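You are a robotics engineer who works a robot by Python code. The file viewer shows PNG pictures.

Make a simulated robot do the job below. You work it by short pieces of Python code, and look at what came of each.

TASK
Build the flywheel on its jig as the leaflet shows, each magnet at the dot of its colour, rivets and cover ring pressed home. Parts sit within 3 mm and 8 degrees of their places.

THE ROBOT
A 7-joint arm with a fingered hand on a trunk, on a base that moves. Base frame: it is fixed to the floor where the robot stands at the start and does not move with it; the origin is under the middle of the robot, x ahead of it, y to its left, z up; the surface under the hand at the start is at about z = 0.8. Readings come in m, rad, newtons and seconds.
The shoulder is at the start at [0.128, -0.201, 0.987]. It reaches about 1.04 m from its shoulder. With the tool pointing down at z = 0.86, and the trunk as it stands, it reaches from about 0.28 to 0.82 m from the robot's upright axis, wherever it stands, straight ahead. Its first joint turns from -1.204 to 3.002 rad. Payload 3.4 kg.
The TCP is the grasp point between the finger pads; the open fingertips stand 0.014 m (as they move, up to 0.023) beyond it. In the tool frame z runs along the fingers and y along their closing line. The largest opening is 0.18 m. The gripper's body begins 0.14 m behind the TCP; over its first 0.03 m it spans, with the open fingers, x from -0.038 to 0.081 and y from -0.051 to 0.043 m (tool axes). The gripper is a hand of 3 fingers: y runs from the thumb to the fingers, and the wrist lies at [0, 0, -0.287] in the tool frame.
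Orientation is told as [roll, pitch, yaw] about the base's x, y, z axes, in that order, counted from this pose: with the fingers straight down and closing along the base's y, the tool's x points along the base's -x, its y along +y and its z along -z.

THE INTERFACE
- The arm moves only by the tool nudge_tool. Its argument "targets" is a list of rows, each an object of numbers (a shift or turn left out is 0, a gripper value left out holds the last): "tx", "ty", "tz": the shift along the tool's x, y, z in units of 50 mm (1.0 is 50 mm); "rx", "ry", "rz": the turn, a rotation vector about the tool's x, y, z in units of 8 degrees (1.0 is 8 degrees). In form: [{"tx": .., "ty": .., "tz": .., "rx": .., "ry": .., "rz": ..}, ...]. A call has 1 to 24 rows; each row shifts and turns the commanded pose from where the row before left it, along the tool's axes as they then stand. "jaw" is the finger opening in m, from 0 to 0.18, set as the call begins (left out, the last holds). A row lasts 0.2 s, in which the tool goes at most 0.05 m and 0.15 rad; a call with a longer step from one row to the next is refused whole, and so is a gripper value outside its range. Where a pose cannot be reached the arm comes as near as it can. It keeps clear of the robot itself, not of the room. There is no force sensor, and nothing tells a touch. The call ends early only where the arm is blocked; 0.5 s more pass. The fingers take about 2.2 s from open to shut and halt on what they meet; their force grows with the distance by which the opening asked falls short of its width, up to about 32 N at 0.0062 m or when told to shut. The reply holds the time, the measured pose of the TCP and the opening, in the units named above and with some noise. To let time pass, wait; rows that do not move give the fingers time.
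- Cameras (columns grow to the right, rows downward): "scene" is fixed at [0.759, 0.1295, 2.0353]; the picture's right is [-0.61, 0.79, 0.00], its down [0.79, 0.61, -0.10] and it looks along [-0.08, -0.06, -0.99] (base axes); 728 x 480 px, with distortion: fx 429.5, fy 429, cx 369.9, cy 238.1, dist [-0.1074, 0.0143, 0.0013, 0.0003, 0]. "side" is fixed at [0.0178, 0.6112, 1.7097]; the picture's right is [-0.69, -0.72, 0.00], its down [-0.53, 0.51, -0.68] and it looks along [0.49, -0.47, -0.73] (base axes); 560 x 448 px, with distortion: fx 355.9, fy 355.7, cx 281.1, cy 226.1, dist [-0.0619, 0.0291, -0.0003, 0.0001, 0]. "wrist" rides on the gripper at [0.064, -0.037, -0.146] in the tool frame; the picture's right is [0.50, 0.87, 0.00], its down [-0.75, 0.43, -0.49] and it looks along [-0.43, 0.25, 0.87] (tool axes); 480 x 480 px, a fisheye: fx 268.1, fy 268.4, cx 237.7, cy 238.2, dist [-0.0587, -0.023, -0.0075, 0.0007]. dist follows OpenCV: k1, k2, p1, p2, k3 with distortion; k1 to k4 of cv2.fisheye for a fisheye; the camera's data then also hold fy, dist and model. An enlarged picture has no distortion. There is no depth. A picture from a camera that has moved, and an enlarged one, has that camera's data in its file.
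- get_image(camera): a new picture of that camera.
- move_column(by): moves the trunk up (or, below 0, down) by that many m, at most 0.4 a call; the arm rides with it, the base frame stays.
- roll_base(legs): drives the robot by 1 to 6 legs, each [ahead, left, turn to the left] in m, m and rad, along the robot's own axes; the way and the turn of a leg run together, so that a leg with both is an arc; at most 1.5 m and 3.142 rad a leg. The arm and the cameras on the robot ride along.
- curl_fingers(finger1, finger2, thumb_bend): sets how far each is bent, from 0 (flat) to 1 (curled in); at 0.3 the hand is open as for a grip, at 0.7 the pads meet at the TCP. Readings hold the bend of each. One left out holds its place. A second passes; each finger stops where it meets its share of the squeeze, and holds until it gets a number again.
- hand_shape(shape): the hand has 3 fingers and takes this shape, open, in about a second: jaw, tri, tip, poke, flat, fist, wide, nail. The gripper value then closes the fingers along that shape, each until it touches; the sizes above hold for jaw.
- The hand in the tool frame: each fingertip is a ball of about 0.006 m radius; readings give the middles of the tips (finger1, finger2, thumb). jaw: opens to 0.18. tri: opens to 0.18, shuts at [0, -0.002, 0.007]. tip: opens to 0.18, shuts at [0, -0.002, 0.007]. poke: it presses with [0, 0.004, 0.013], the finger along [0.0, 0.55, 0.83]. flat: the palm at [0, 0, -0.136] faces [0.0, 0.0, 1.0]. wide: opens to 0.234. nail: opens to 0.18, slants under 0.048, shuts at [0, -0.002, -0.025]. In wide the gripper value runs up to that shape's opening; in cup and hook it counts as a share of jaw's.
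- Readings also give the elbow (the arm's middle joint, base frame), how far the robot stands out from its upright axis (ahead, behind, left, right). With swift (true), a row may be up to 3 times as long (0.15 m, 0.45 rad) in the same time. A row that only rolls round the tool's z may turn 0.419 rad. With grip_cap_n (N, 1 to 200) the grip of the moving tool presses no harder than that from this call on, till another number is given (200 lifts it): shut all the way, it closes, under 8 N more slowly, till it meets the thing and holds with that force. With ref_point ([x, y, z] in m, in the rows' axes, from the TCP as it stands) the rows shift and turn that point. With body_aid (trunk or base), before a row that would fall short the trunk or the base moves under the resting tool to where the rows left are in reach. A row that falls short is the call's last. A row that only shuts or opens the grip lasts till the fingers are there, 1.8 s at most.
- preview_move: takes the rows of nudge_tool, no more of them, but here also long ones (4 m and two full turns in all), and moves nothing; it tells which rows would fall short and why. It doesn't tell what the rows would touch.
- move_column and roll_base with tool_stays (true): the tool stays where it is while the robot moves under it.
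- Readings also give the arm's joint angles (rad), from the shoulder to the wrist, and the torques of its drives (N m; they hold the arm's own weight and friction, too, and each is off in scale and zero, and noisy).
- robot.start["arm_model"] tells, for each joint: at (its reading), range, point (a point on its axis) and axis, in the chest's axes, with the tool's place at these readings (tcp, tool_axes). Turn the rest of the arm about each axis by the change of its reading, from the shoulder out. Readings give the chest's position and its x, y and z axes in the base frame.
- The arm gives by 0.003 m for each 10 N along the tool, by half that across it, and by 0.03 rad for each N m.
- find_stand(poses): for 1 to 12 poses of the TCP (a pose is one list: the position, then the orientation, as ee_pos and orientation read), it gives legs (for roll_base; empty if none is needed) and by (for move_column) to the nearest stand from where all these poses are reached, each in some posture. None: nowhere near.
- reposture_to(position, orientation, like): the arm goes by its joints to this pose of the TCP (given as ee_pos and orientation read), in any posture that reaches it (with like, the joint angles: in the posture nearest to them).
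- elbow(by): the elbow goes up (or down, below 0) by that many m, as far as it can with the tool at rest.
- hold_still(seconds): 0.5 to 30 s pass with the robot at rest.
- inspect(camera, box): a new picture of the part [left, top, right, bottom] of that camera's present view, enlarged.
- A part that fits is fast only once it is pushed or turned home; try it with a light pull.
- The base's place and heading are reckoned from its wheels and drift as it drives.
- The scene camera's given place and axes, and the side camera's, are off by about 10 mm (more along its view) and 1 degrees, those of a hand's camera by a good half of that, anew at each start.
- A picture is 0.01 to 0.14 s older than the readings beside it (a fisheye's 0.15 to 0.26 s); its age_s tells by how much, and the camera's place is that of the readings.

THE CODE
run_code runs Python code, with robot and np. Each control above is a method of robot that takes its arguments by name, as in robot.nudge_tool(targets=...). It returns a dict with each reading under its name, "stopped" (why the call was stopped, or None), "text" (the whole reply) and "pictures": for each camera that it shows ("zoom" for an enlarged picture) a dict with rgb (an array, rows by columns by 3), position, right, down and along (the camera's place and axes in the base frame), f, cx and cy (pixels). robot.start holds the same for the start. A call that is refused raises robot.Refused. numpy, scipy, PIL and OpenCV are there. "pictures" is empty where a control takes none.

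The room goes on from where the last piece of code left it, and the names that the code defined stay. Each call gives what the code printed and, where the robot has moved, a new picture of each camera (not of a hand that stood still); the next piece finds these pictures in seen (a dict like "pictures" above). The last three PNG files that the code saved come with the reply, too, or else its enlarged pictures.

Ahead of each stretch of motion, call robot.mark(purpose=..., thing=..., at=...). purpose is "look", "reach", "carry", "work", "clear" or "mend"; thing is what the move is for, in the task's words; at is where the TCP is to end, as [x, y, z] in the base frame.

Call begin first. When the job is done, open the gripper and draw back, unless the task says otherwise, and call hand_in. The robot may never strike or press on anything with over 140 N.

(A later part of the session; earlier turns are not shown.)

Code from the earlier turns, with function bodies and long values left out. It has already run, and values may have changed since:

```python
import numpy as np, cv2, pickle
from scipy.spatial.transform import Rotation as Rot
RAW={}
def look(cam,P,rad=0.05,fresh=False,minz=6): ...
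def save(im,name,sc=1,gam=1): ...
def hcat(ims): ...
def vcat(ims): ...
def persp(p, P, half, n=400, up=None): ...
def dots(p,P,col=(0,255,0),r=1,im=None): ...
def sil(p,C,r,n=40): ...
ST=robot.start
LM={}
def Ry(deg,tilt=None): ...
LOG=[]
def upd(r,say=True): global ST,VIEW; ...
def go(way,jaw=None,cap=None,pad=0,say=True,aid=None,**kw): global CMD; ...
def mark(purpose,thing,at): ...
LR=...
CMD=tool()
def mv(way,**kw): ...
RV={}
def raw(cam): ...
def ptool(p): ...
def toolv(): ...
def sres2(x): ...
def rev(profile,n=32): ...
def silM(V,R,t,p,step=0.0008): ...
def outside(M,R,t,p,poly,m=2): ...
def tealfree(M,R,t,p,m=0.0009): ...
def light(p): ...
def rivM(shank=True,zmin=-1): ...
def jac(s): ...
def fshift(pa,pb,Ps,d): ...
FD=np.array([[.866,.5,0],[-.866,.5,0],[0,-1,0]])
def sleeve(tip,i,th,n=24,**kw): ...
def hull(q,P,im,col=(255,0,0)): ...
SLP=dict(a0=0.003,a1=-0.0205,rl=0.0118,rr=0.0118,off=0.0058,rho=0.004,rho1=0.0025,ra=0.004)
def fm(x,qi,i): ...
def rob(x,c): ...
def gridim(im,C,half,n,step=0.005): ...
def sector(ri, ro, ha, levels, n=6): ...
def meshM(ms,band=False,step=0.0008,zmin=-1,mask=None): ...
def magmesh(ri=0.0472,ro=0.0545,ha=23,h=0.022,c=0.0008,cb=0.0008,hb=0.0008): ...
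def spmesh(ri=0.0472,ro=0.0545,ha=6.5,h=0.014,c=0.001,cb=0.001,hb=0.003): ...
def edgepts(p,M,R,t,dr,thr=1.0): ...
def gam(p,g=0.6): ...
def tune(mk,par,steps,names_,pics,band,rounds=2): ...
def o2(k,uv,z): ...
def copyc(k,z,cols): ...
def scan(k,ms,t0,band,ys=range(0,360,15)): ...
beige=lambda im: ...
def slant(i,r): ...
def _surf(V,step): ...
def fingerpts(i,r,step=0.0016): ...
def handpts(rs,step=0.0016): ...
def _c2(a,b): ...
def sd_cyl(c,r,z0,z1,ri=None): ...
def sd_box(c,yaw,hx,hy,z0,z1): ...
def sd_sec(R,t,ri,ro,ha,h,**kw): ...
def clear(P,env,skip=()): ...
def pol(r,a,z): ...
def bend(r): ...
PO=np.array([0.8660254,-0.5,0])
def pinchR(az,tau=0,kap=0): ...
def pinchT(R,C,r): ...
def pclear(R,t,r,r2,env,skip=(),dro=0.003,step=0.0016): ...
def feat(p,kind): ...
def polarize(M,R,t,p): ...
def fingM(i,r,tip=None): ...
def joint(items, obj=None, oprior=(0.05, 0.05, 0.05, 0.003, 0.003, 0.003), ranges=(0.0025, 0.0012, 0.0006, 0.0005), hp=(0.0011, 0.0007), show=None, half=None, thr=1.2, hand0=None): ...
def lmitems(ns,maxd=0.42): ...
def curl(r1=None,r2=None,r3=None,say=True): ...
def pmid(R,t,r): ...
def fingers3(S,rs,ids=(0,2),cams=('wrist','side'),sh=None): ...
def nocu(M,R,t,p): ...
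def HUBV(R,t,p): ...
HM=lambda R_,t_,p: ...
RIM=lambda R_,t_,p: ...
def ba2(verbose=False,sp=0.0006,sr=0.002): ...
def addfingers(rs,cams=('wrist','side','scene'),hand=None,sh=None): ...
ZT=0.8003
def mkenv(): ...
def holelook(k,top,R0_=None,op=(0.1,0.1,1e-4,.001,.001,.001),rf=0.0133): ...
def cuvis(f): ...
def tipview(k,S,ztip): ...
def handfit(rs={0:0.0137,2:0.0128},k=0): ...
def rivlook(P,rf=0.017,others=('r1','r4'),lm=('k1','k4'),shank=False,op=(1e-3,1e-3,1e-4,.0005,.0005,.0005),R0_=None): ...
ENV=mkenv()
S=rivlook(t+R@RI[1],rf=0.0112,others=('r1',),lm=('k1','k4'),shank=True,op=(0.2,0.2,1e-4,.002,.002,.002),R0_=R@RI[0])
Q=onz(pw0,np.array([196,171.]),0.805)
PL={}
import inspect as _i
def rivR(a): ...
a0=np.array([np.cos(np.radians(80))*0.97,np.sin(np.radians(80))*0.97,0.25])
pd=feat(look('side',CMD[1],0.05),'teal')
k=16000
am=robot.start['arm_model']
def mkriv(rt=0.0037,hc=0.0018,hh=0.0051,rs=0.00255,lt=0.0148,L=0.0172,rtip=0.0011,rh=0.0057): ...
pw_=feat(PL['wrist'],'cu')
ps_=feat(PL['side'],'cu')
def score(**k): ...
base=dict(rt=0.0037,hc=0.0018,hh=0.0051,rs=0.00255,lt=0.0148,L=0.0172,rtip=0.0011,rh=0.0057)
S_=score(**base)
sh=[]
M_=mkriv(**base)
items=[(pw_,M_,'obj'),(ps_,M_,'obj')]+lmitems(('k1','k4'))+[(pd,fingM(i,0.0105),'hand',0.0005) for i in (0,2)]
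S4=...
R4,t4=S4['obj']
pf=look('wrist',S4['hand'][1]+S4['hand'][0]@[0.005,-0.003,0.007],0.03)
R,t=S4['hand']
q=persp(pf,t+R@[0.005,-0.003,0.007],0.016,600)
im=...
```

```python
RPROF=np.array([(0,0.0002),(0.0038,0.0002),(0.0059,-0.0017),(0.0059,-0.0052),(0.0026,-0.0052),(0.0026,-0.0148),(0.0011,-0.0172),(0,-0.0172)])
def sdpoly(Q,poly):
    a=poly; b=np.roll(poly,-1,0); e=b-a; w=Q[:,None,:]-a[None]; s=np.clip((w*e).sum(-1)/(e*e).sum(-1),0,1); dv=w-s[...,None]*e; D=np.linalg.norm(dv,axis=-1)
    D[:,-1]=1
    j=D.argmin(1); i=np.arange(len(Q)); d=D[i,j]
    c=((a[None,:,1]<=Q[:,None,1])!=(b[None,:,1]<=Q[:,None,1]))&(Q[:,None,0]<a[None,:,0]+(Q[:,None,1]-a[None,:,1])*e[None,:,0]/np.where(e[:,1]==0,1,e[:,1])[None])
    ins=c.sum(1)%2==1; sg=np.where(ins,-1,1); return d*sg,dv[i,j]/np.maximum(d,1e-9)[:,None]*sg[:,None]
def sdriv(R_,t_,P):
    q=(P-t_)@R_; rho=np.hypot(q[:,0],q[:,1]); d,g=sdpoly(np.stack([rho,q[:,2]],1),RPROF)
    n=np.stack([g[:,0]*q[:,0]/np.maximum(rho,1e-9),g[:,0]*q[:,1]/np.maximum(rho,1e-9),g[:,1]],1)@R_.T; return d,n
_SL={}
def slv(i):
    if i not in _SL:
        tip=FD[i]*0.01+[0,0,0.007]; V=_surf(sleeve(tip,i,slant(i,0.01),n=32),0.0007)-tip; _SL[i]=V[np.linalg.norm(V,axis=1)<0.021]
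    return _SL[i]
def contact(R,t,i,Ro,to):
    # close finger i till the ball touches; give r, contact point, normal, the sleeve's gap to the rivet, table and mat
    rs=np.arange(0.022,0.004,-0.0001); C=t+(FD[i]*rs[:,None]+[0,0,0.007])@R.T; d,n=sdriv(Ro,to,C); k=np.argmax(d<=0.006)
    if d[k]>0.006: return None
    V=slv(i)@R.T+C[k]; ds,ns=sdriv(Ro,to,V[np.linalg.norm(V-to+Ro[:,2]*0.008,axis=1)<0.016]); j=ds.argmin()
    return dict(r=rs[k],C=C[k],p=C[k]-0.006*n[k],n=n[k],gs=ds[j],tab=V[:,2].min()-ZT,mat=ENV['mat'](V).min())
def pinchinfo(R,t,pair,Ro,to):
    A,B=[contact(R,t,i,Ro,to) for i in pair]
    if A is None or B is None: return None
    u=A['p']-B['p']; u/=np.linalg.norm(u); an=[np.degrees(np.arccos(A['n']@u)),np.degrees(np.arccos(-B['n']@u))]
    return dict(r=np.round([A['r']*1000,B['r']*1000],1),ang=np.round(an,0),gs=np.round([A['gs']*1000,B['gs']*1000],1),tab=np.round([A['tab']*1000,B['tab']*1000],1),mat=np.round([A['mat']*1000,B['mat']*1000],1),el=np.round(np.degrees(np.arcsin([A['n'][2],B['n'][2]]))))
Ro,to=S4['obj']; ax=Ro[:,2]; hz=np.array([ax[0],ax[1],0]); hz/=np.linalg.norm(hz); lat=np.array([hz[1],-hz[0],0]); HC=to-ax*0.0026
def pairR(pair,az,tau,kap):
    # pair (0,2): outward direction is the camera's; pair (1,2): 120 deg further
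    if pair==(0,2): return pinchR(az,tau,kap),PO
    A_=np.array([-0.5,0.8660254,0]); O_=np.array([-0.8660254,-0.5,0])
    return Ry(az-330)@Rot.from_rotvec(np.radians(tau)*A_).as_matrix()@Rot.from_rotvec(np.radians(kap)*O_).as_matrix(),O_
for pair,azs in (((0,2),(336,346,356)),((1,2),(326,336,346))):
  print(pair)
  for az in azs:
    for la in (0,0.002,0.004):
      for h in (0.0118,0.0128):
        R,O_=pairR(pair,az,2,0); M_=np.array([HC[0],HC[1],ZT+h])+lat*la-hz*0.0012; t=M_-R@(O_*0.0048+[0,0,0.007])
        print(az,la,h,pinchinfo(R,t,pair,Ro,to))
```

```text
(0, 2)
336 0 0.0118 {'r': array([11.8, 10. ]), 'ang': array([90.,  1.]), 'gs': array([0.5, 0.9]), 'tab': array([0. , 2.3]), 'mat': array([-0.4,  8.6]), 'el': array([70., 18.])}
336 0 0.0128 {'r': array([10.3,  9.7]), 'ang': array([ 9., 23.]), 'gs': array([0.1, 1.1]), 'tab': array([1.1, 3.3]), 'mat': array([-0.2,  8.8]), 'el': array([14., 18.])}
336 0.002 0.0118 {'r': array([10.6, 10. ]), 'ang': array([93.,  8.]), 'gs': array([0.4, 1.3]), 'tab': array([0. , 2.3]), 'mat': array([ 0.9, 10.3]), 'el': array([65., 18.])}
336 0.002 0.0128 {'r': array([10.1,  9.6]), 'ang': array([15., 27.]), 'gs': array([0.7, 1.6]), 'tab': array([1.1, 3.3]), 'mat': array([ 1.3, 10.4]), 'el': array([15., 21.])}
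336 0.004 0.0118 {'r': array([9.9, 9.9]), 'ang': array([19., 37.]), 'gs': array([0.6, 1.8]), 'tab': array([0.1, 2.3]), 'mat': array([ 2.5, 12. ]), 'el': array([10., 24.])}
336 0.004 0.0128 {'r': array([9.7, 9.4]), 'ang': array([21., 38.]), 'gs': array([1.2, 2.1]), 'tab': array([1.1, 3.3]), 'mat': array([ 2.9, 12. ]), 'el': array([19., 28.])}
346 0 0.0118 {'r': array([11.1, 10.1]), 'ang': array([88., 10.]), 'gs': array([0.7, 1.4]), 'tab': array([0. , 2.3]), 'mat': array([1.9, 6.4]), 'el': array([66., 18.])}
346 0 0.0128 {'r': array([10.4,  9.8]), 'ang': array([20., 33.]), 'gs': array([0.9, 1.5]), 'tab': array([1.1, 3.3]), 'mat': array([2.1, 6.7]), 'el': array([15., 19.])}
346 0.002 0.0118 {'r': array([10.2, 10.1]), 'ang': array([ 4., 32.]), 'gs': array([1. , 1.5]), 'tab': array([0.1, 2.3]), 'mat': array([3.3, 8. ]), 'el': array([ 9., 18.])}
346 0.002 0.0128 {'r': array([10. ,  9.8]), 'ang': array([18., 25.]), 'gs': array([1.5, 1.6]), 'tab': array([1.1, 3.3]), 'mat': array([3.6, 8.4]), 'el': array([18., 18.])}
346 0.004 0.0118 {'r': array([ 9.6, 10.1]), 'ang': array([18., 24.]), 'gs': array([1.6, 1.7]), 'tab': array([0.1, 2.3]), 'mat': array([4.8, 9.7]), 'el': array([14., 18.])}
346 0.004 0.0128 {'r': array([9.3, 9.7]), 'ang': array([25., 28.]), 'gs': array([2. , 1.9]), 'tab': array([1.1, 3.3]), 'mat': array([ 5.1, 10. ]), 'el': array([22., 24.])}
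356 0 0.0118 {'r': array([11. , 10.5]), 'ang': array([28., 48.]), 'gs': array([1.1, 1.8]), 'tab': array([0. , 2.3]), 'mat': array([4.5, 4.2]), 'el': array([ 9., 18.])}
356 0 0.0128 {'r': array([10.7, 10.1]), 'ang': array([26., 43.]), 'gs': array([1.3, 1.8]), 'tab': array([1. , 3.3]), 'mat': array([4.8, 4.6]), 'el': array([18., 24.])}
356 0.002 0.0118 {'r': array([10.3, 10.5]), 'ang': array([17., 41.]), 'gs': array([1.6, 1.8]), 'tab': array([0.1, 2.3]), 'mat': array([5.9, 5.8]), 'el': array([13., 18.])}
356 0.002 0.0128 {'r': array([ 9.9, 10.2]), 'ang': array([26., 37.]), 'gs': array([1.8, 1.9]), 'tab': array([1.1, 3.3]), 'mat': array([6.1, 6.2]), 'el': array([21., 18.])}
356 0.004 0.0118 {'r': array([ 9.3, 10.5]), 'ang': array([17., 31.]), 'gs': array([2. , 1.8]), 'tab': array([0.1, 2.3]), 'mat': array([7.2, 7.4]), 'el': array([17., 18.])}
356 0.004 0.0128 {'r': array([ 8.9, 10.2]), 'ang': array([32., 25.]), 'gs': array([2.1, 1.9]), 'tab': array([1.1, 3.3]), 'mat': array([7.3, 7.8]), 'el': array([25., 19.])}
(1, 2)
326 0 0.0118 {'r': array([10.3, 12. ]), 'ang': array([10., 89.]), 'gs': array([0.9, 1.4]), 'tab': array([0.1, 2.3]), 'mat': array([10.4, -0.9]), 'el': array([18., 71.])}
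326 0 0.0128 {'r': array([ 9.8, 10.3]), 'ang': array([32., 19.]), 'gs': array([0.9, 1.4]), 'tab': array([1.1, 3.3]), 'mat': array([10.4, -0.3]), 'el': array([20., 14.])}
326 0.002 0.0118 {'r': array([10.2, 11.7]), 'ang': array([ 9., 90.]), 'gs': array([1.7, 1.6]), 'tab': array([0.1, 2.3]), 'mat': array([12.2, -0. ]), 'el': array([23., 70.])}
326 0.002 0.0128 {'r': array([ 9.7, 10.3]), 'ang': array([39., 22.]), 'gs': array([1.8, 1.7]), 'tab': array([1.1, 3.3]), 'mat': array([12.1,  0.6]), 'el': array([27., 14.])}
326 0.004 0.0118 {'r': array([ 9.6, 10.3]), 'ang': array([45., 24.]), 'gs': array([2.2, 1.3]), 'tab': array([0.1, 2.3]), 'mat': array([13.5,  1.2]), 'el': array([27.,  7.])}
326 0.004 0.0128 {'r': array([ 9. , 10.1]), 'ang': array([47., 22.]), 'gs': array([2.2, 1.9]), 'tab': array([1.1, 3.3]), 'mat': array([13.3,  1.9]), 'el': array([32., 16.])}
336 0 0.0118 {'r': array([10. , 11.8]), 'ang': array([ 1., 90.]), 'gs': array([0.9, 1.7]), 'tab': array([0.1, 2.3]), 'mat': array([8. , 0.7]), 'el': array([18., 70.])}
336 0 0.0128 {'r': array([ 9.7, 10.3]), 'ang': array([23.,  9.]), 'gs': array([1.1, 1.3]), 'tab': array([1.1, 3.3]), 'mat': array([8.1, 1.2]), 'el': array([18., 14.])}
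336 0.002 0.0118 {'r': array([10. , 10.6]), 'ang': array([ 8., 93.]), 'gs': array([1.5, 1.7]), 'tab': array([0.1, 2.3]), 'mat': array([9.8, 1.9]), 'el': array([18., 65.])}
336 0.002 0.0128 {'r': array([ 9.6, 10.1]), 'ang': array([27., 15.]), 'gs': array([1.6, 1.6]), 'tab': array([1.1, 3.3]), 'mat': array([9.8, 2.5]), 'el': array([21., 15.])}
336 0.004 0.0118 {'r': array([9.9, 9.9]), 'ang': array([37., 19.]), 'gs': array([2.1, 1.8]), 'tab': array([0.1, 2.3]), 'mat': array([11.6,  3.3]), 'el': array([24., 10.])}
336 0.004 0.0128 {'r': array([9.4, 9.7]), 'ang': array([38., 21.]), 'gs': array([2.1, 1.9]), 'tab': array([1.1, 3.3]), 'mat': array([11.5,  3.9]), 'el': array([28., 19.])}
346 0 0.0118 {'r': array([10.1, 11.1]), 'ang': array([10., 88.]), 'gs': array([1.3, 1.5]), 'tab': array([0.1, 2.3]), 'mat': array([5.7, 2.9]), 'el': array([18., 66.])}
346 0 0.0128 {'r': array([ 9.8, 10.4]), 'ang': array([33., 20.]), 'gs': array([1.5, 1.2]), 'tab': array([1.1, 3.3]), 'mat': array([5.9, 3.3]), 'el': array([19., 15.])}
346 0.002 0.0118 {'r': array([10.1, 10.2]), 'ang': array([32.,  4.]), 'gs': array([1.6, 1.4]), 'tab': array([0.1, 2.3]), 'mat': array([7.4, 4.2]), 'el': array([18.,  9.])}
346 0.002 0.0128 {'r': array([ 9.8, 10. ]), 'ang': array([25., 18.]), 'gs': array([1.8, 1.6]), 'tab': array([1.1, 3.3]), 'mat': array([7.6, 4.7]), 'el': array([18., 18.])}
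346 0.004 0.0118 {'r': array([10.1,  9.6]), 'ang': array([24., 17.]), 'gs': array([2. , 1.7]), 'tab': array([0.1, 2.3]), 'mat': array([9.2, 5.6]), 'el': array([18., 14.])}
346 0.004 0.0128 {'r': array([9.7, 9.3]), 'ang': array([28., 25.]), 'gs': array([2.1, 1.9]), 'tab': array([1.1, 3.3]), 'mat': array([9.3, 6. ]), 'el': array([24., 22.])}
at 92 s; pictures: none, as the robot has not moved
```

```python
print(LM['k1'],LM['k4'],LR['k1'],RV)
ENV.pop('r4',None)
def rivRz(az,el):
    a=np.array([np.cos(np.radians(az))*np.cos(np.radians(el)),np.sin(np.radians(az))*np.cos(np.radians(el)),np.sin(np.radians(el))]); return rivR(a)
K3=np.array([0.6335,0.2881,0.8191])
for nm,K in (('k1',LM['k1']),('k4',LM['k4'])):
    print(nm)
    for tau in (2,15,30,40,50,55,60):
        el=22+tau-2; a=rivRz(84,el)[:,2]; out=[]
        for dep in (0.000,0.002,0.004,0.006):
            tip=K-[0,0,dep]; C=tip+a*0.0137+np.cross(np.cross(a,[0,0,1]),a)/np.cos(np.radians(el))*0.0012
            R=pinchR(264,tau); t=pinchT(R,C,0.0133); c=pclear(R,t,0.0133,0.096,ENV,dro=0.002); out.append((round(c[0]*1000,1),c[1]))
        print(tau,out)
```

```text
[0.6382 0.3331 0.8191] [0.6242 0.1984 0.8192] 0.00355 {'r1': array([0.5707, 0.2087, 0.823 ]), 'r2': array([0.628 , 0.2428, 0.823 ]), 'r3': array([0.6303, 0.2869, 0.823 ]), 'r4': array([0.6627, 0.3284, 0.823 ]), 'r1f': array([0.5706, 0.2097, 0.8235]), 'r2f': array([0.6283, 0.2432, 0.8283]), 'r3f': array([0.6335, 0.2883, 0.829 ]), 'r4f': array([0.6628, 0.3298, 0.8232])}
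k1
2 [(-1.3, 'rack'), (-2.3, 'rack'), (-3.3, 'rack'), (-4.3, 'rack')]
15 [(-0.8, 'rack'), (-1.8, 'rack'), (-2.8, 'rack'), (-3.8, 'rack')]
30 [(-0.2, 'rack'), (-1.5, 'rack'), (-2.3, 'rack'), (-3.2, 'rack')]
40 [(-0.0, 'rack'), (-1.3, 'rack'), (-2.1, 'rack'), (-3.1, 'rack')]
50 [(0.3, 'rack'), (-1.0, 'rack'), (-1.9, 'rack'), (-3.0, 'rack')]
55 [(0.3, 'rack'), (-0.9, 'rack'), (-2.0, 'rack'), (-3.0, 'rack')]
60 [(0.2, 'rack'), (-0.9, 'rack'), (-2.0, 'rack'), (-3.0, 'rack')]
k4
2 [(-1.1, 'rack'), (-2.3, 'rack'), (-3.2, 'rack'), (-4.2, 'rack')]
15 [(-0.8, 'rack'), (-1.8, 'rack'), (-2.6, 'rack'), (-3.8, 'rack')]
30 [(-0.2, 'rack'), (-1.3, 'rack'), (-2.3, 'rack'), (-3.2, 'rack')]
40 [(0.0, 'rack'), (-1.1, 'rack'), (-1.9, 'rack'), (-3.0, 'rack')]
50 [(0.5, 'rack'), (-0.9, 'rack'), (-1.8, 'rack'), (-3.0, 'rack')]
55 [(0.5, 'rack'), (-0.9, 'rack'), (-1.8, 'rack'), (-3.0, 'rack')]
60 [(0.4, 'rack'), (-0.9, 'rack'), (-2.0, 'rack'), (-3.0, 'rack')]
at 92 s; pictures: none, as the robot has not moved
```

```python
u84=np.array([np.cos(np.radians(84.05)),np.sin(np.radians(84.05)),0]); RC=np.array([0.6312,0.2658,0.8191])
print('k1 from end',0.091-(LM['k1']-RC)@u84,'k4',0.091+(LM['k4']-RC)@u84)
for de in (0.011,0.006,0.003,0.0,-0.001):   # band centre's distance from the -y end
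    C0=RC-u84*(0.091-de)+[0,0,0.0061]; out=[]
    for tau in (2,30,45,55,60):
        R=pinchR(264,tau); best=None
        for up_ in np.arange(0,0.009,0.0005):
            n_=np.array([0,0,1.])*np.cos(np.radians(18))+u84*np.sin(np.radians(18))
            c=pclear(R,pinchT(R,C0+n_*up_,0.0133),0.0133,0.096,ENV,dro=0.002)
            if c[0]>0.0002: best=(tau,round(up_*1000,1),c[1]); break
        out.append(best)
    print(de,out)
```

```text
k1 from end 0.02337570516995531 k4 0.023208177232800123
0.011 [(2, np.float64(3.5), 'rack'), (30, np.float64(6.5), 'rack'), (45, np.float64(7.5), 'rack'), (55, np.float64(8.0), 'rack'), (60, np.float64(8.0), 'rack')]
0.006 [(2, np.float64(3.0), 'rack'), (30, np.float64(6.5), 'rack'), (45, np.float64(7.5), 'rack'), (55, np.float64(8.0), 'rack'), (60, np.float64(8.0), 'rack')]
0.003 [(2, np.float64(1.5), 'rack'), (30, np.float64(6.5), 'rack'), (45, np.float64(7.5), 'rack'), (55, np.float64(8.0), 'rack'), (60, np.float64(8.0), 'rack')]
0.0 [(2, np.float64(0.5), 'rack'), (30, np.float64(4.5), 'rack'), (45, np.float64(7.5), 'rack'), (55, np.float64(7.5), 'rack'), (60, np.float64(8.0), 'rack')]
-0.001 [(2, np.float64(0.0), 'rack'), (30, np.float64(1.5), 'rack'), (45, np.float64(7.0), 'rack'), (55, np.float64(7.5), 'rack'), (60, np.float64(8.0), 'rack')]
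at 92 s; pictures: none, as the robot has not moved
```

```python
def cross(Ro,to,tau,kap,daz,clr,surf,axo=0.0):
    ax=Ro[:,2]; az=np.degrees(np.arctan2(-ax[1],-ax[0]))+daz; R=pinchR(az,tau,kap); n_=np.cross(np.cross(ax,[0,0,1]),ax); n_/=np.linalg.norm(n_); C0=to-ax*(0.0035+axo)
    for up_ in np.arange(0,0.009,0.0001):
        rr=np.sqrt(max(0.0119**2-up_**2,0))*2/np.sqrt(3); t=pinchT(R,C0+n_*up_,rr)
        V=np.vstack([(slv(i)+FD[i]*(rr-0.0008)+[0,0,0.007])@R.T+t for i in (0,2)])
        if surf(V).min()>clr: break
    I=pinchinfo(R,t,(0,2),Ro,to); return round(up_*1000,1),I and {k:I[k] for k in ('r','ang','gs','el')}
print('flat')
for tau in (2,-2,-9):
    for kap in (0,-4,4,8):
        print(tau,kap,cross(Ro,to,tau,kap,0,0.0003,ENV['table']))
print('rack')
Rr=rivRz(84.05,18.4); tr=LM['k1']+u84*0.0149+[0,0,to[2]-ZT-0.0003]
for tau in (2,-5,-10):
    for kap in (0,-4,4,8):
        print(tau,kap,cross(Rr,tr,tau,kap,0,0.0003,ENV['rack']))
```

```text
flat
2 0 (np.float64(6.1), {'r': array([11.7, 11.7]), 'ang': array([31., 31.]), 'gs': array([1.8, 1.7]), 'el': array([29., 29.])})
2 -4 (np.float64(5.0), {'r': array([12.1, 12.8]), 'ang': array([25., 25.]), 'gs': array([1.7, 1.5]), 'el': array([27., 20.])})
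2 4 (np.float64(7.3), {'r': array([11.3, 10.3]), 'ang': array([38., 38.]), 'gs': array([1.9, 2. ]), 'el': array([33., 39.])})
2 8 (np.float64(8.3), {'r': array([11. ,  8.8]), 'ang': array([45., 45.]), 'gs': array([2.1, 2.2]), 'el': array([35., 47.])})
-2 0 (np.float64(5.7), {'r': array([12., 12.]), 'ang': array([29., 29.]), 'gs': array([1.9, 1.7]), 'el': array([27., 27.])})
-2 -4 (np.float64(4.7), {'r': array([12.3, 12.9]), 'ang': array([24., 24.]), 'gs': array([1.7, 1.5]), 'el': array([25., 19.])})
-2 4 (np.float64(7.0), {'r': array([11.5, 10.6]), 'ang': array([37., 36.]), 'gs': array([1.9, 2. ]), 'el': array([31., 37.])})
-2 8 (np.float64(8.1), {'r': array([11.1,  9.1]), 'ang': array([44., 44.]), 'gs': array([2.1, 2.3]), 'el': array([34., 46.])})
-9 0 (np.float64(5.3), {'r': array([12.3, 12.3]), 'ang': array([26., 26.]), 'gs': array([2. , 1.8]), 'el': array([25., 25.])})
-9 -4 (np.float64(4.3), {'r': array([12.5, 13.1]), 'ang': array([22., 22.]), 'gs': array([1.8, 1.6]), 'el': array([23., 17.])})
-9 4 (np.float64(6.5), {'r': array([11.9, 11.1]), 'ang': array([34., 34.]), 'gs': array([2.1, 2. ]), 'el': array([28., 34.])})
-9 8 (np.float64(7.6), {'r': array([11.5,  9.7]), 'ang': array([41., 41.]), 'gs': array([2.2, 2.2]), 'el': array([32., 43.])})
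rack
2 0 (np.float64(4.7), {'r': array([12.6, 12.6]), 'ang': array([23., 23.]), 'gs': array([1.6, 1.5]), 'el': array([22., 22.])})
2 -4 (np.float64(3.0), {'r': array([13. , 13.5]), 'ang': array([15., 15.]), 'gs': array([1.3, 1.4]), 'el': array([17., 10.])})
2 4 (np.float64(6.4), {'r': array([12. , 11.1]), 'ang': array([33., 33.]), 'gs': array([1.9, 1.8]), 'el': array([27., 34.])})
2 8 (np.float64(8.2), {'r': array([11.1,  8.9]), 'ang': array([44., 44.]), 'gs': array([2.1, 2.1]), 'el': array([34., 47.])})
-5 0 (np.float64(3.4), {'r': array([13.1, 13.1]), 'ang': array([17., 17.]), 'gs': array([1.4, 1.4]), 'el': array([16., 16.])})
-5 -4 (np.float64(1.8), {'r': array([13.4, 13.7]), 'ang': array([10.,  9.]), 'gs': array([1.2, 1.3]), 'el': array([12.,  5.])})
-5 4 (np.float64(5.4), {'r': array([12.6, 11.9]), 'ang': array([27., 27.]), 'gs': array([1.9, 1.8]), 'el': array([22., 29.])})
-5 8 (np.float64(7.5), {'r': array([11.6,  9.8]), 'ang': array([41., 40.]), 'gs': array([2.1, 2.2]), 'el': array([31., 42.])})
-10 0 (np.float64(2.6), {'r': array([13.4, 13.4]), 'ang': array([13., 13.]), 'gs': array([1.4, 1.5]), 'el': array([12., 12.])})
-10 -4 (np.float64(1.0), {'r': array([13.6, 13.7]), 'ang': array([6., 6.]), 'gs': array([1.3, 1.1]), 'el': array([8., 1.])})
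-10 4 (np.float64(4.4), {'r': array([13. , 12.4]), 'ang': array([22., 22.]), 'gs': array([1.8, 1.6]), 'el': array([18., 24.])})
-10 8 (np.float64(6.6), {'r': array([12.3, 10.7]), 'ang': array([35., 35.]), 'gs': array([2.2, 2. ]), 'el': array([26., 37.])})
at 92 s; pictures: none, as the robot has not moved
```

```python
res=[]
for az in (336,341,346,351):
  for kap in (0,-3,-6):
    for la in (0.001,0.002,0.003,0.004):
      for h in (0.0116,0.012,0.0124,0.0128):
        R=pinchR(az,3,kap); w=[]; 
        for dl,dh in ((0,0),(0.0006,0.0005),(-0.0006,0.0005),(0.0006,-0.0005),(-0.0006,-0.0005)):
            M_=np.array([HC[0],HC[1],ZT+h+dh])+lat*(la+dl)-hz*0.0012; t=M_-R@(PO*0.005+[0,0,0.007]); I=pinchinfo(R,t,(0,2),Ro,to)
            if I is None or I['tab'].min()<-0.3 or I['mat'].min()<0 : w.append(99); break
            w.append(I['ang'].max())
            if w[-1]>45: break
        res.append((max(w),w[0],az,kap,la,h))
res.sort()
for r_ in res[:10]:
    _,_,az,kap,la,h=r_; R=pinchR(az,3,kap); M_=np.array([HC[0],HC[1],ZT+h])+lat*la-hz*0.0012; t=M_-R@(PO*0.005+[0,0,0.007]); print(r_,pinchinfo(R,t,(0,2),Ro,to))
```

```text
(np.float64(28.0), np.float64(21.0), 341, 0, 0.002, 0.0128) {'r': array([10. ,  9.7]), 'ang': array([15., 21.]), 'gs': array([1. , 1.5]), 'tab': array([1. , 3.3]), 'mat': array([2.2, 9.3]), 'el': array([16., 18.])}
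(np.float64(29.0), np.float64(23.0), 346, 0, 0.003, 0.0128) {'r': array([9.7, 9.8]), 'ang': array([21., 23.]), 'gs': array([1.7, 1.7]), 'tab': array([1. , 3.3]), 'mat': array([4.2, 9. ]), 'el': array([20., 19.])}
(np.float64(29.0), np.float64(23.0), 346, 0, 0.004, 0.012) {'r': array([ 9.6, 10.1]), 'ang': array([18., 23.]), 'gs': array([1.6, 1.8]), 'tab': array([0.2, 2.5]), 'mat': array([4.7, 9.7]), 'el': array([15., 18.])}
(np.float64(30.0), np.float64(24.0), 341, -3, 0.003, 0.0128) {'r': array([9.6, 9.9]), 'ang': array([23., 24.]), 'gs': array([1.8, 1.7]), 'tab': array([1.9, 2.4]), 'mat': array([3.4, 9.9]), 'el': array([22., 19.])}
(np.float64(30.0), np.float64(24.0), 341, 0, 0.001, 0.0128) {'r': array([10.2,  9.7]), 'ang': array([12., 24.]), 'gs': array([0.6, 1.3]), 'tab': array([1. , 3.3]), 'mat': array([1.5, 8.4]), 'el': array([15., 18.])}
(np.float64(30.0), np.float64(24.0), 341, 0, 0.003, 0.0124) {'r': array([9.9, 9.9]), 'ang': array([16., 24.]), 'gs': array([1.1, 1.7]), 'tab': array([0.6, 2.9]), 'mat': array([ 2.9, 10.1]), 'el': array([15., 19.])}
(np.float64(30.0), np.float64(24.0), 346, 0, 0.003, 0.0124) {'r': array([ 9.8, 10. ]), 'ang': array([15., 24.]), 'gs': array([1.5, 1.7]), 'tab': array([0.6, 2.9]), 'mat': array([4.1, 9. ]), 'el': array([16., 18.])}
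(np.float64(31.0), np.float64(23.0), 351, 0, 0.004, 0.0124) {'r': array([ 9.3, 10.1]), 'ang': array([23., 23.]), 'gs': array([2.1, 1.8]), 'tab': array([0.6, 2.9]), 'mat': array([6. , 8.6]), 'el': array([20., 18.])}
(np.float64(31.0), np.float64(24.0), 346, -3, 0.003, 0.0128) {'r': array([ 9.5, 10. ]), 'ang': array([22., 24.]), 'gs': array([2. , 1.7]), 'tab': array([1.9, 2.4]), 'mat': array([4.5, 8.7]), 'el': array([23., 18.])}
(np.float64(31.0), np.float64(24.0), 346, -3, 0.004, 0.0124) {'r': array([ 9.3, 10.1]), 'ang': array([24., 24.]), 'gs': array([2.1, 1.8]), 'tab': array([1.5, 2. ]), 'mat': array([5.1, 9.5]), 'el': array([22., 18.])}
at 92 s; pictures: none, as the robot has not moved
```

```python
RVM=mkriv(**base)
def rivL(shank=True): return lambda R,t,p:tealfree(RVM(R,t,p),R,t,p)
def curlb(b1=None,b2=None,b3=None,say=True):
    return upd(robot.curl_fingers(**{k:v for k,v in (('finger1',b1),('finger2',b2),('thumb_bend',b3)) if v is not None}),say)
def fitr(S,r0=(0.013,0.013),pair=(0,2)):
    # finger radii from the wrist picture
    R,t=S['hand']; pf=look('wrist',t+R@[0.005,-0.003,0.007],0.035); pf['adj']=S['adj']; pt=feat(pf,'teal'); out=[]
    for i,r_ in zip(pair,r0):
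        for k in range(2):
            tip=FD[i]*r_+[0,0,0.007]; M_=fingM(i,r_)(R,t,pt); M_=M_[np.linalg.norm(M_[:,:3]-tip,axis=1)<0.012]
            S2=joint([(pt,M_,'obj',0.0002)],(R,t),oprior=(1e-5,)*3+(0.003,0.003,1e-5),hp=(1e-6,1e-7),ranges=(0.003,0.0015,0.0007),hand0=None,thr=6)
            p0=dict(RAW['wrist']); p0['adj']=None; Rh0,th0=ptool(p0)
            tip=FD[i]*r_+[0,0,0.007]; M_=fingM(i,r_)(Rh0,th0,dict(pt,adj=None)); M_=M_[np.linalg.norm(M_[:,:3]-tip,axis=1)<0.012]
            S2=joint([(pt,M_,'obj',0.0002)],(Rh0,th0),oprior=(1e-5,)*3+(0.003,0.003,1e-5),hp=(1e-6,1e-7),ranges=(0.003,0.0015,0.0007),thr=6)
            d=Rh0.T@(S2['obj'][1]-th0); r_=r_+d@FD[i]
        out.append((round(r_*1000,2),round((d@np.cross([0,0,1],FD[i]))*1000,2)))
    return out
def lielook(Ro,to,rf,op=(.02,.02,.02,.0004,.0004,.0002),lm=('k1','k4'),half=0.025,hand0=None):
    raw('wrist'); R,t=toolv(); sh=[]; c=to-Ro[:,2]*0.007
    pw=look('wrist',c,0.03); pd=look('side',(t+c)/2,0.05); pdt=feat(pd,'teal')
    items=[(feat(pw,'cu'),rivL(),'obj'),(feat(pd,'cu'),cuvis(rivL()),'obj')]+[(pdt,fingM(i,r_),'hand',0.0005) for i,r_ in zip((0,2),rf)]+lmitems(lm)
    S=joint(items,(Ro,to),oprior=op,show=sh,hp=(0.002,0.0008),half=half,ranges=(0.0035,0.002,0.001,0.0005),hand0=hand0)
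    R,t=S['hand']; R_,t_=S['obj']; print(S['fit'],np.round(S['dh']*1000,1))
    print('top',t_,'az %.1f el %.1f'%(np.degrees(np.arctan2(R_[1,2],R_[0,2])),np.degrees(np.arcsin(R_[2,2]))),'bias',t-CMD[1],np.round(Rot.from_matrix(R@CMD[0].T).as_rotvec()*1000,1))
    save(hcat([cv2.resize(s,(700,700)) for s in sh[:2]]),'a.png',gam=0.8); return S
RG=pinchR(344,3,0); M_=np.array([HC[0],HC[1],ZT+0.0125])+lat*0.0028-hz*0.0012; TG=M_-RG@(PO*0.005+[0,0,0.007])
E2=dict(ENV); E2['riv']=lambda P:sdriv(Ro,to,P)[0]
for r_ in (0.0103,0.0128,0.0153): print(r_,{k:round(clear(handpts([r_,0.096,r_],0.001)@RG.T+TG,{k:E2[k]})[0]*1000,1) for k in ('table','mat','rack','riv','mW2','mY2')})
print(fitr(S4,(0.0105,0.0105)))
```

```text
0.0103 {'table': 0.7, 'mat': 3.6, 'rack': 25.4, 'riv': 0.3, 'mW2': 59.8, 'mY2': 66.1}
0.0128 {'table': 0.7, 'mat': 4.4, 'rack': 26.2, 'riv': 2.4, 'mW2': 59.8, 'mY2': 66.1}
0.0153 {'table': 0.8, 'mat': 5.2, 'rack': 27.1, 'riv': 3.7, 'mW2': 59.8, 'mY2': 66.1}
[(np.float64(10.33), np.float64(-0.41)), (np.float64(10.37), np.float64(0.37))]
at 92 s; pictures: 762_zoom.png
```

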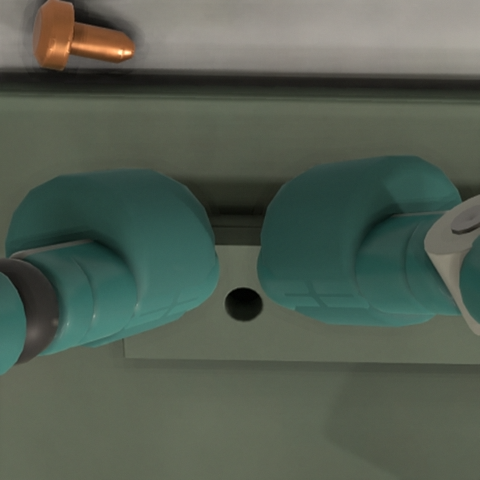

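```python
BP=np.array([0.0001,0.0029,0.0026]); BR=np.array([0.007,-0.005,0.002])
mark('mend','rivet',TG)
mv([(np.array([TG[0],TG[1],0.852]),RG,0.7),(TG+[0,0,0.008],RG,0.4)],rnd=0.01)
curlb(0.664,None,0.664)
S=lielook(Ro,to,(0.0153,0.0153)); print('TG - hand',(TG-S['hand'][1])*1000, Rot.from_matrix(RG@S['hand'][0].T).as_rotvec()*1000); print(fitr(S,(0.0153,0.0153)))
```

```text
t=94.4 pos [0.6835 0.3589 0.8299] yaw 133.76 | err mm [-1.3  1.3  4.4] mrad [-2.3 -5.9 -1.9] w 0.003 stop None
   q [1.742, -0.37, -1.744, 0.562, -1.356, 1.522, 0.159] tips [[9.6, 4.7, 7.6], [-84.0, 47.8, 6.5], [0.2, -10.8, 6.8]] bend [0.68, 0.3, 0.68]
t=95.3 pos [0.6836 0.3588 0.83  ] yaw 133.88 | err mm [-1.2  1.2  4.5] mrad [-2.3 -4.5  0.2] w 0.0114 stop None
   q [1.742, -0.37, -1.744, 0.562, -1.356, 1.522, 0.159] tips [[12.7, 8.0, 7.1], [-84.0, 47.8, 6.5], [0.0, -15.1, 7.1]] bend [0.66, 0.3, 0.66]
[(82, 0.12), (19, 0.06), (59, 0.1), (88, 0.18), (30, 0.05), (30, 0.06)] [ 1.3 -2.6 -3.   1.4  1.9 -0.9]
top [0.6891 0.3635 0.8068] az 65.2 el 19.7 bias [0.     0.0027 0.0024] [ 0.2 -6.7 -3.1]
TG - hand [ 0.0679  0.1731 -7.7867] [6.8017 1.6946 5.1586]
[(np.float64(15.29), np.float64(0.18)), (np.float64(14.72), np.float64(0.16))]
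at 95 s; pictures: scene, wrist, side, a.png
```

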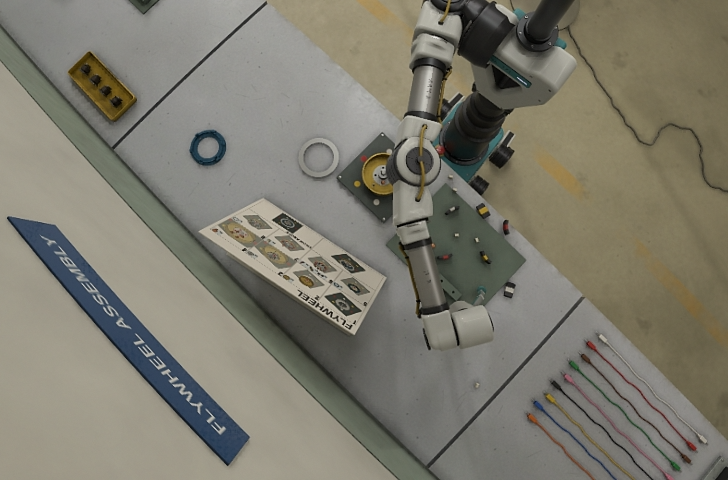

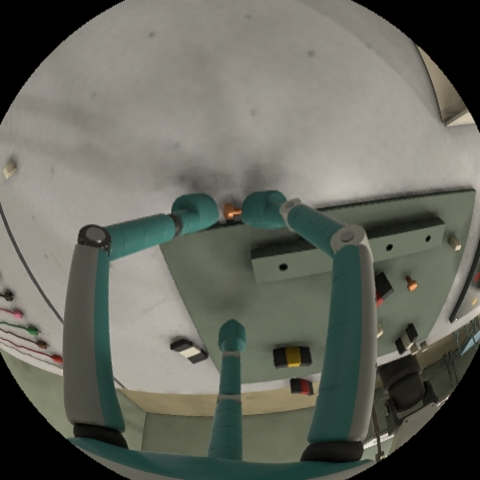

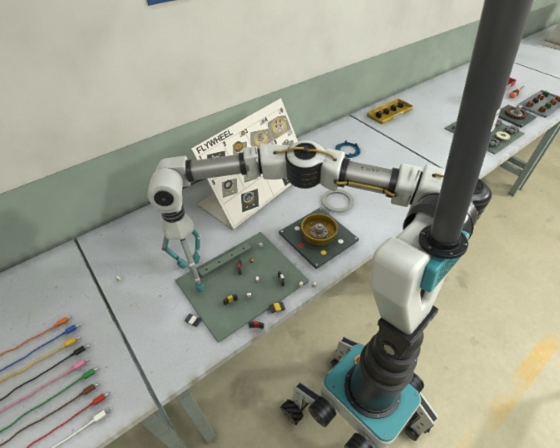

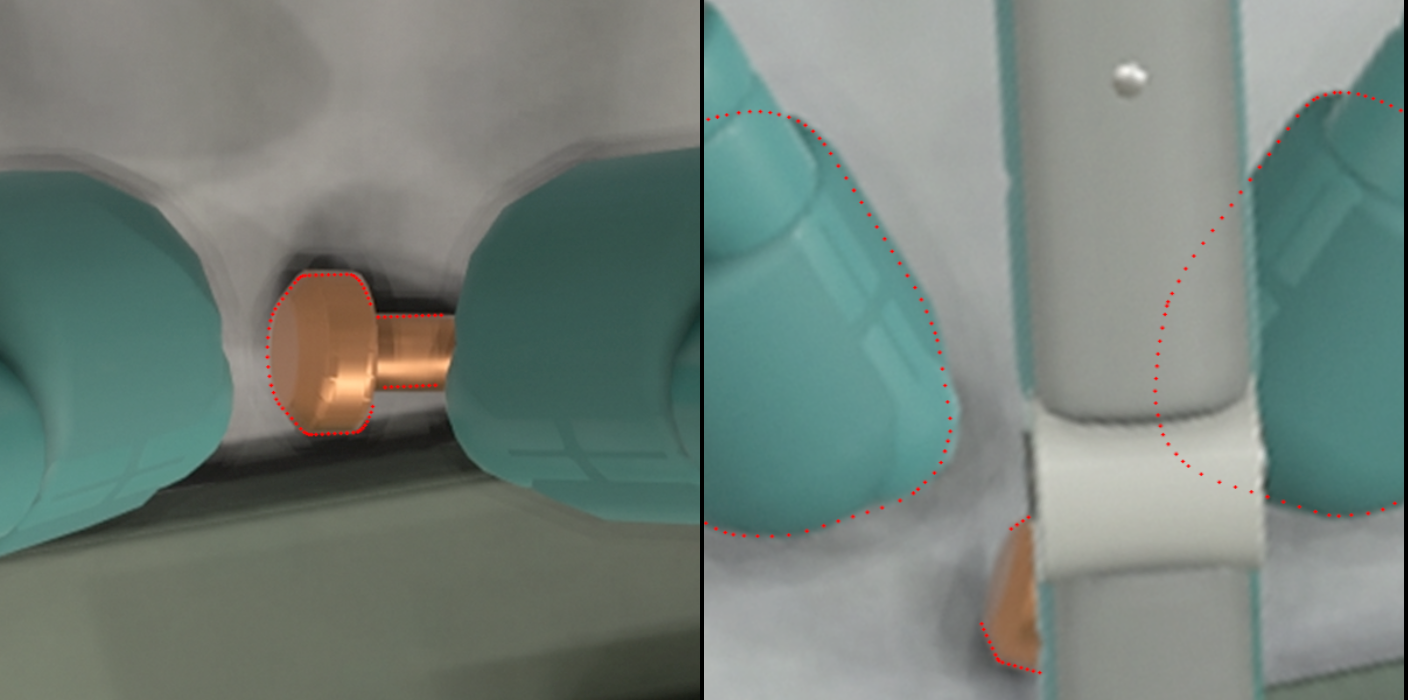

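```python
def lenT(Ro,to,h=0.0125,la=0.0028):
    ax=Ro[:,2]; hz=ax*[1,1,0]; hz/=np.linalg.norm(hz); lat=np.array([hz[1],-hz[0],0])
    return to-ax*0.0026+[0,0,h-0.00658]+lat*la-hz*0.0012-RG@(PO*0.005+[0,0,0.007])
print(lenT(Ro,to)-TG)
S=lielook(Ro,to-[0,0,0.0002],(0.0153,0.0147)); d=lenT(*S['obj'])-S['hand'][1]; print(d*1000)
```

```text
[0. 0. 0.]
[(82, 0.12), (19, 0.06), (59, 0.11), (87, 0.14), (30, 0.04), (30, 0.06)] [ 0.9 -2.4 -2.6  1.4  1.9 -0.9]
top [0.6891 0.3635 0.8068] az 65.7 el 19.0 bias [0.     0.0028 0.0024] [-0.2 -6.4 -2.7]
[ 0.9068 -0.1498 -8.7395]
at 95 s; pictures: a.png
```

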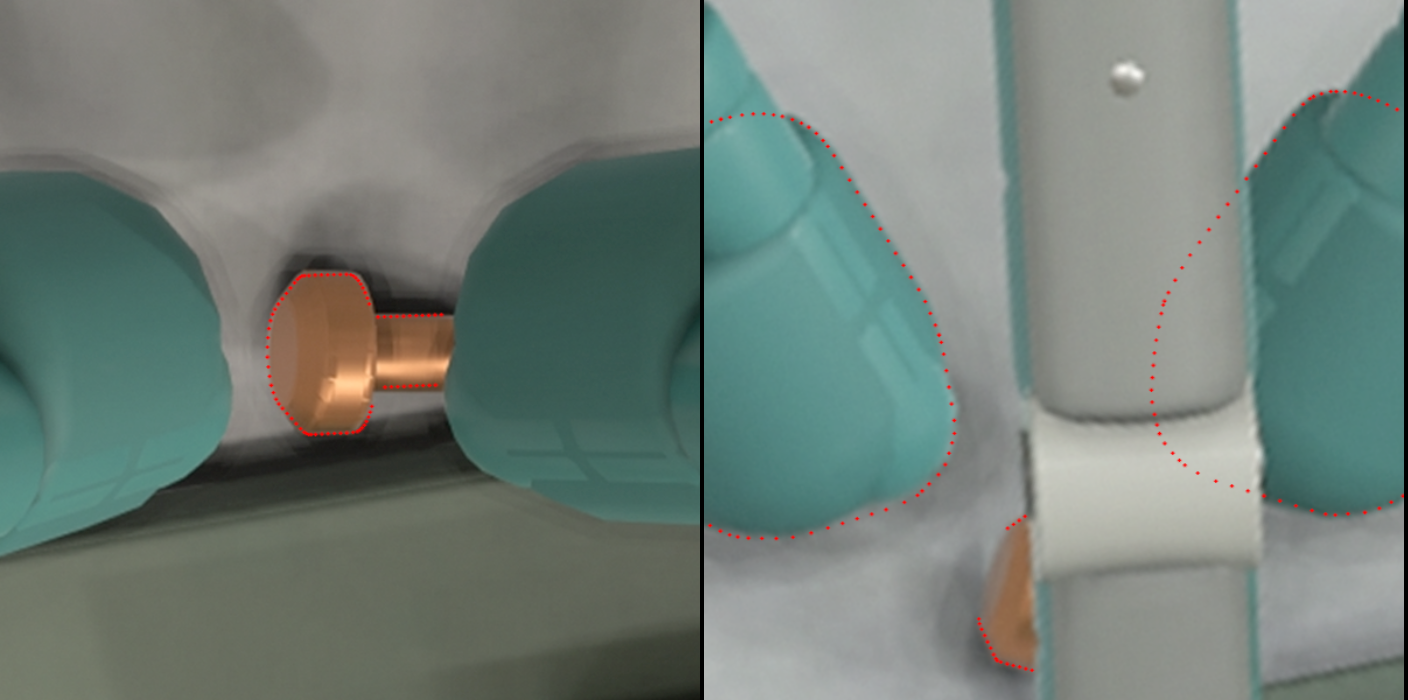

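```python
Ro2,to2=S['obj']
go([(CMD[1]+[0.0007,-0.0001,-0.0083],CMD[0],0.15)],pad=3)
S=lielook(Ro2,(to2+to)/2,(0.0153,0.0147)); d=lenT(*S['obj'])-S['hand'][1]; print(d*1000); print(pinchinfo(*S['hand'],(0,2),*S['obj'])); print(ST['joint torques'],LOG[-2][0]['joint torques'])
```

```text
t=96.4 pos [0.6846 0.3575 0.8217] yaw 133.88 | err mm [-0.9 -0.   4.5] mrad [-2.3 -4.5  0.2] w 0.0114 stop None
   q [1.73, -0.372, -1.749, 0.559, -1.361, 1.513, 0.155] tips [[12.7, 8.0, 7.1], [-84.0, 47.8, 6.5], [0.0, -15.1, 7.1]] bend [0.66, 0.3, 0.66]
[(83, 0.11), (13, 0.03), (59, 0.15), (89, 0.12), (30, 0.03)] [ 2.1 -1.6  0.   1.2  3.3 -1.6]
top [0.6892 0.3635 0.8068] az 65.0 el 19.1 bias [-0.      0.0027  0.0028] [ 0.3 -6.1 -0.4]
[ 0.2455  0.107  -0.7896]
{'r': array([9.3, 9.8]), 'ang': array([25., 26.]), 'gs': array([1.8, 1.8]), 'tab': array([0.7, 2.8]), 'mat': array([3.8, 9.7]), 'el': array([24., 23.])}
[24.86, -0.51, 5.74, -0.68, 0.79, 0.18, 0.07] [25.13, -0.06, 5.49, -0.71, 0.82, 0.05, 0.1]
at 96 s; pictures: scene, wrist, side, a.png
```

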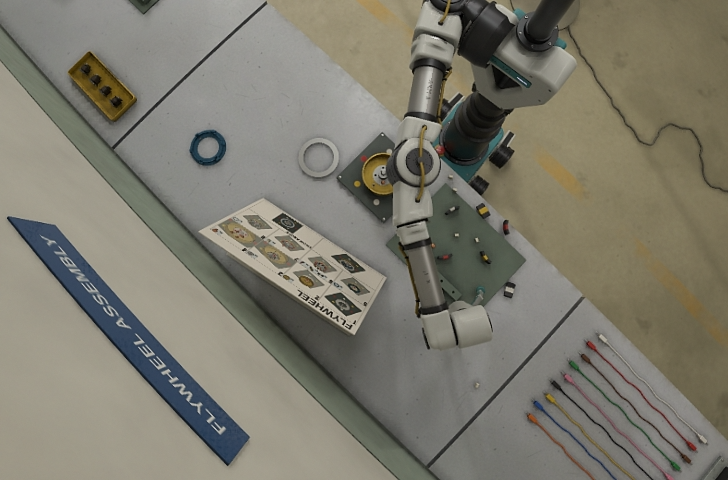

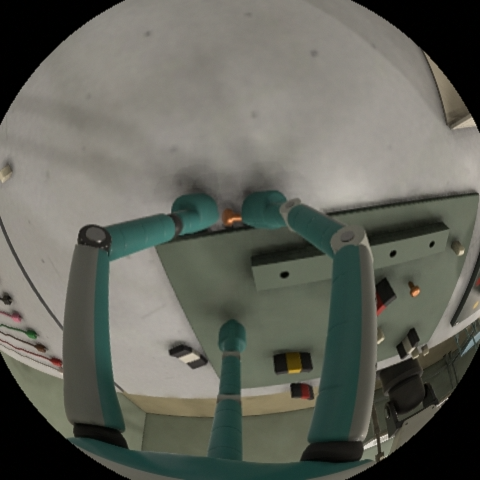

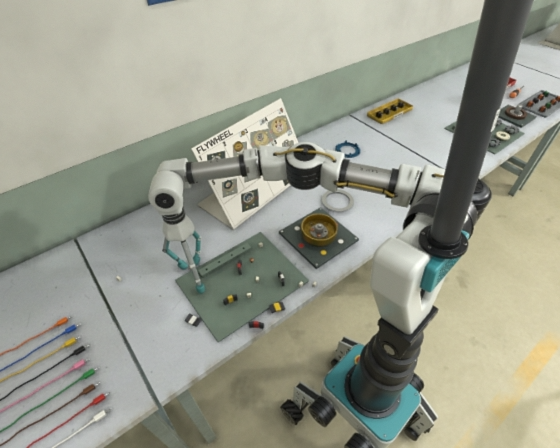

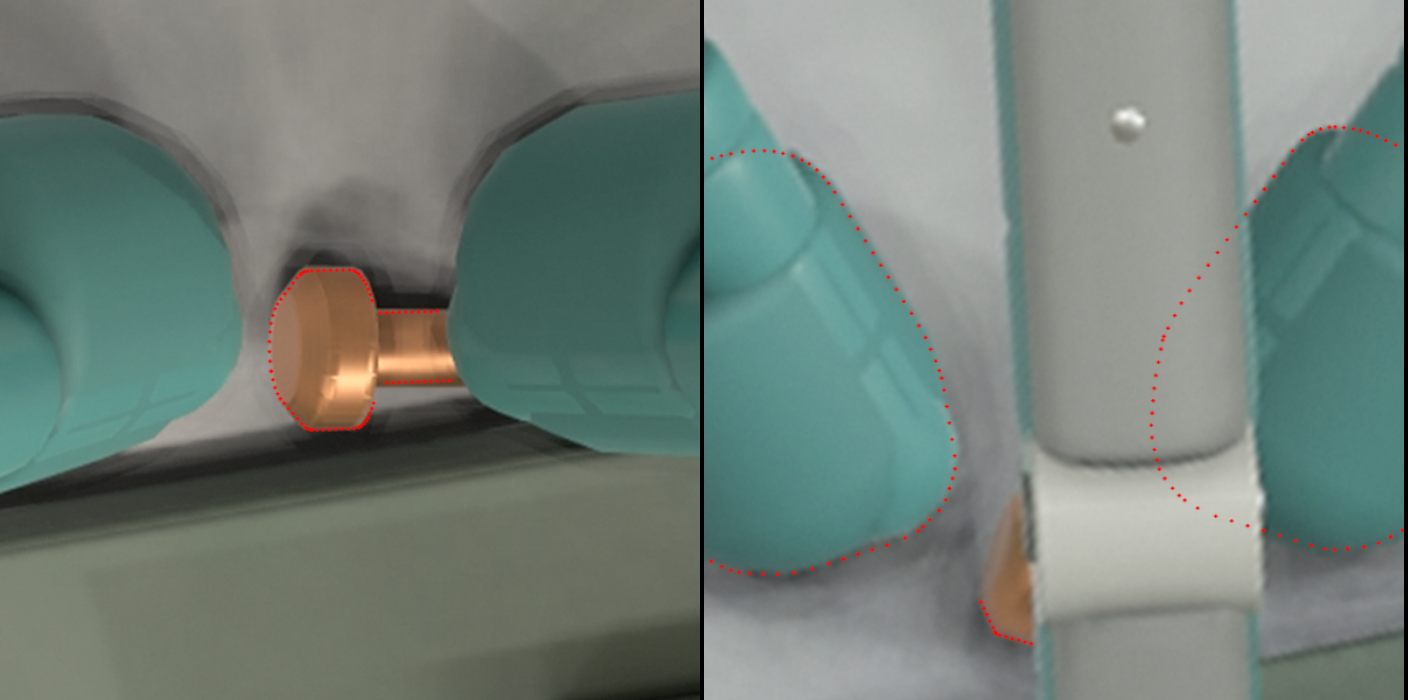

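```python
Ro2,to2=S['obj']
go([(CMD[1]+[0,0,-0.0006],CMD[0],0.15)],say=False)
curlb(0.686,None,0.686)
rr=fitr(S,(0.0103,0.0103)); print(rr)
S=lielook(Ro2,to2,(rr[0][0]/1000,rr[1][0]/1000),op=(.05,.05,.05,.001,.001,.0003)); d=lenT(*S['obj'])-S['hand'][1]; print(d*1000); print(pinchinfo(*S['hand'],(0,2),*S['obj']))
```

```text
t=97.6 pos [0.6845 0.3575 0.8217] yaw 133.88 | err mm [-1.  -0.   5.1] mrad [-2.3 -4.5  0.2] w 0.0042 stop None
   q [1.73, -0.372, -1.749, 0.559, -1.361, 1.513, 0.155] tips [[9.9, 5.7, 7.8], [-84.0, 47.8, 6.5], [0.4, -11.1, 7.0]] bend [0.68, 0.3, 0.68]
[(np.float64(10.85), np.float64(0.36)), (np.float64(10.64), np.float64(0.18))]
[(22, 0.08), (11, 0.07), (51, 0.12), (88, 0.14)] [ 0.2 -0.1  0.1  0.5  3.3 -0.6]
top [0.6906 0.368  0.8069] az 62.6 el 13.3 bias [-0.0008  0.0027  0.0044] [-1.6 -4.5 -0.3]
[ 2.29    4.5393 -1.498 ]
None
at 98 s; pictures: scene, wrist, side, a.png
```

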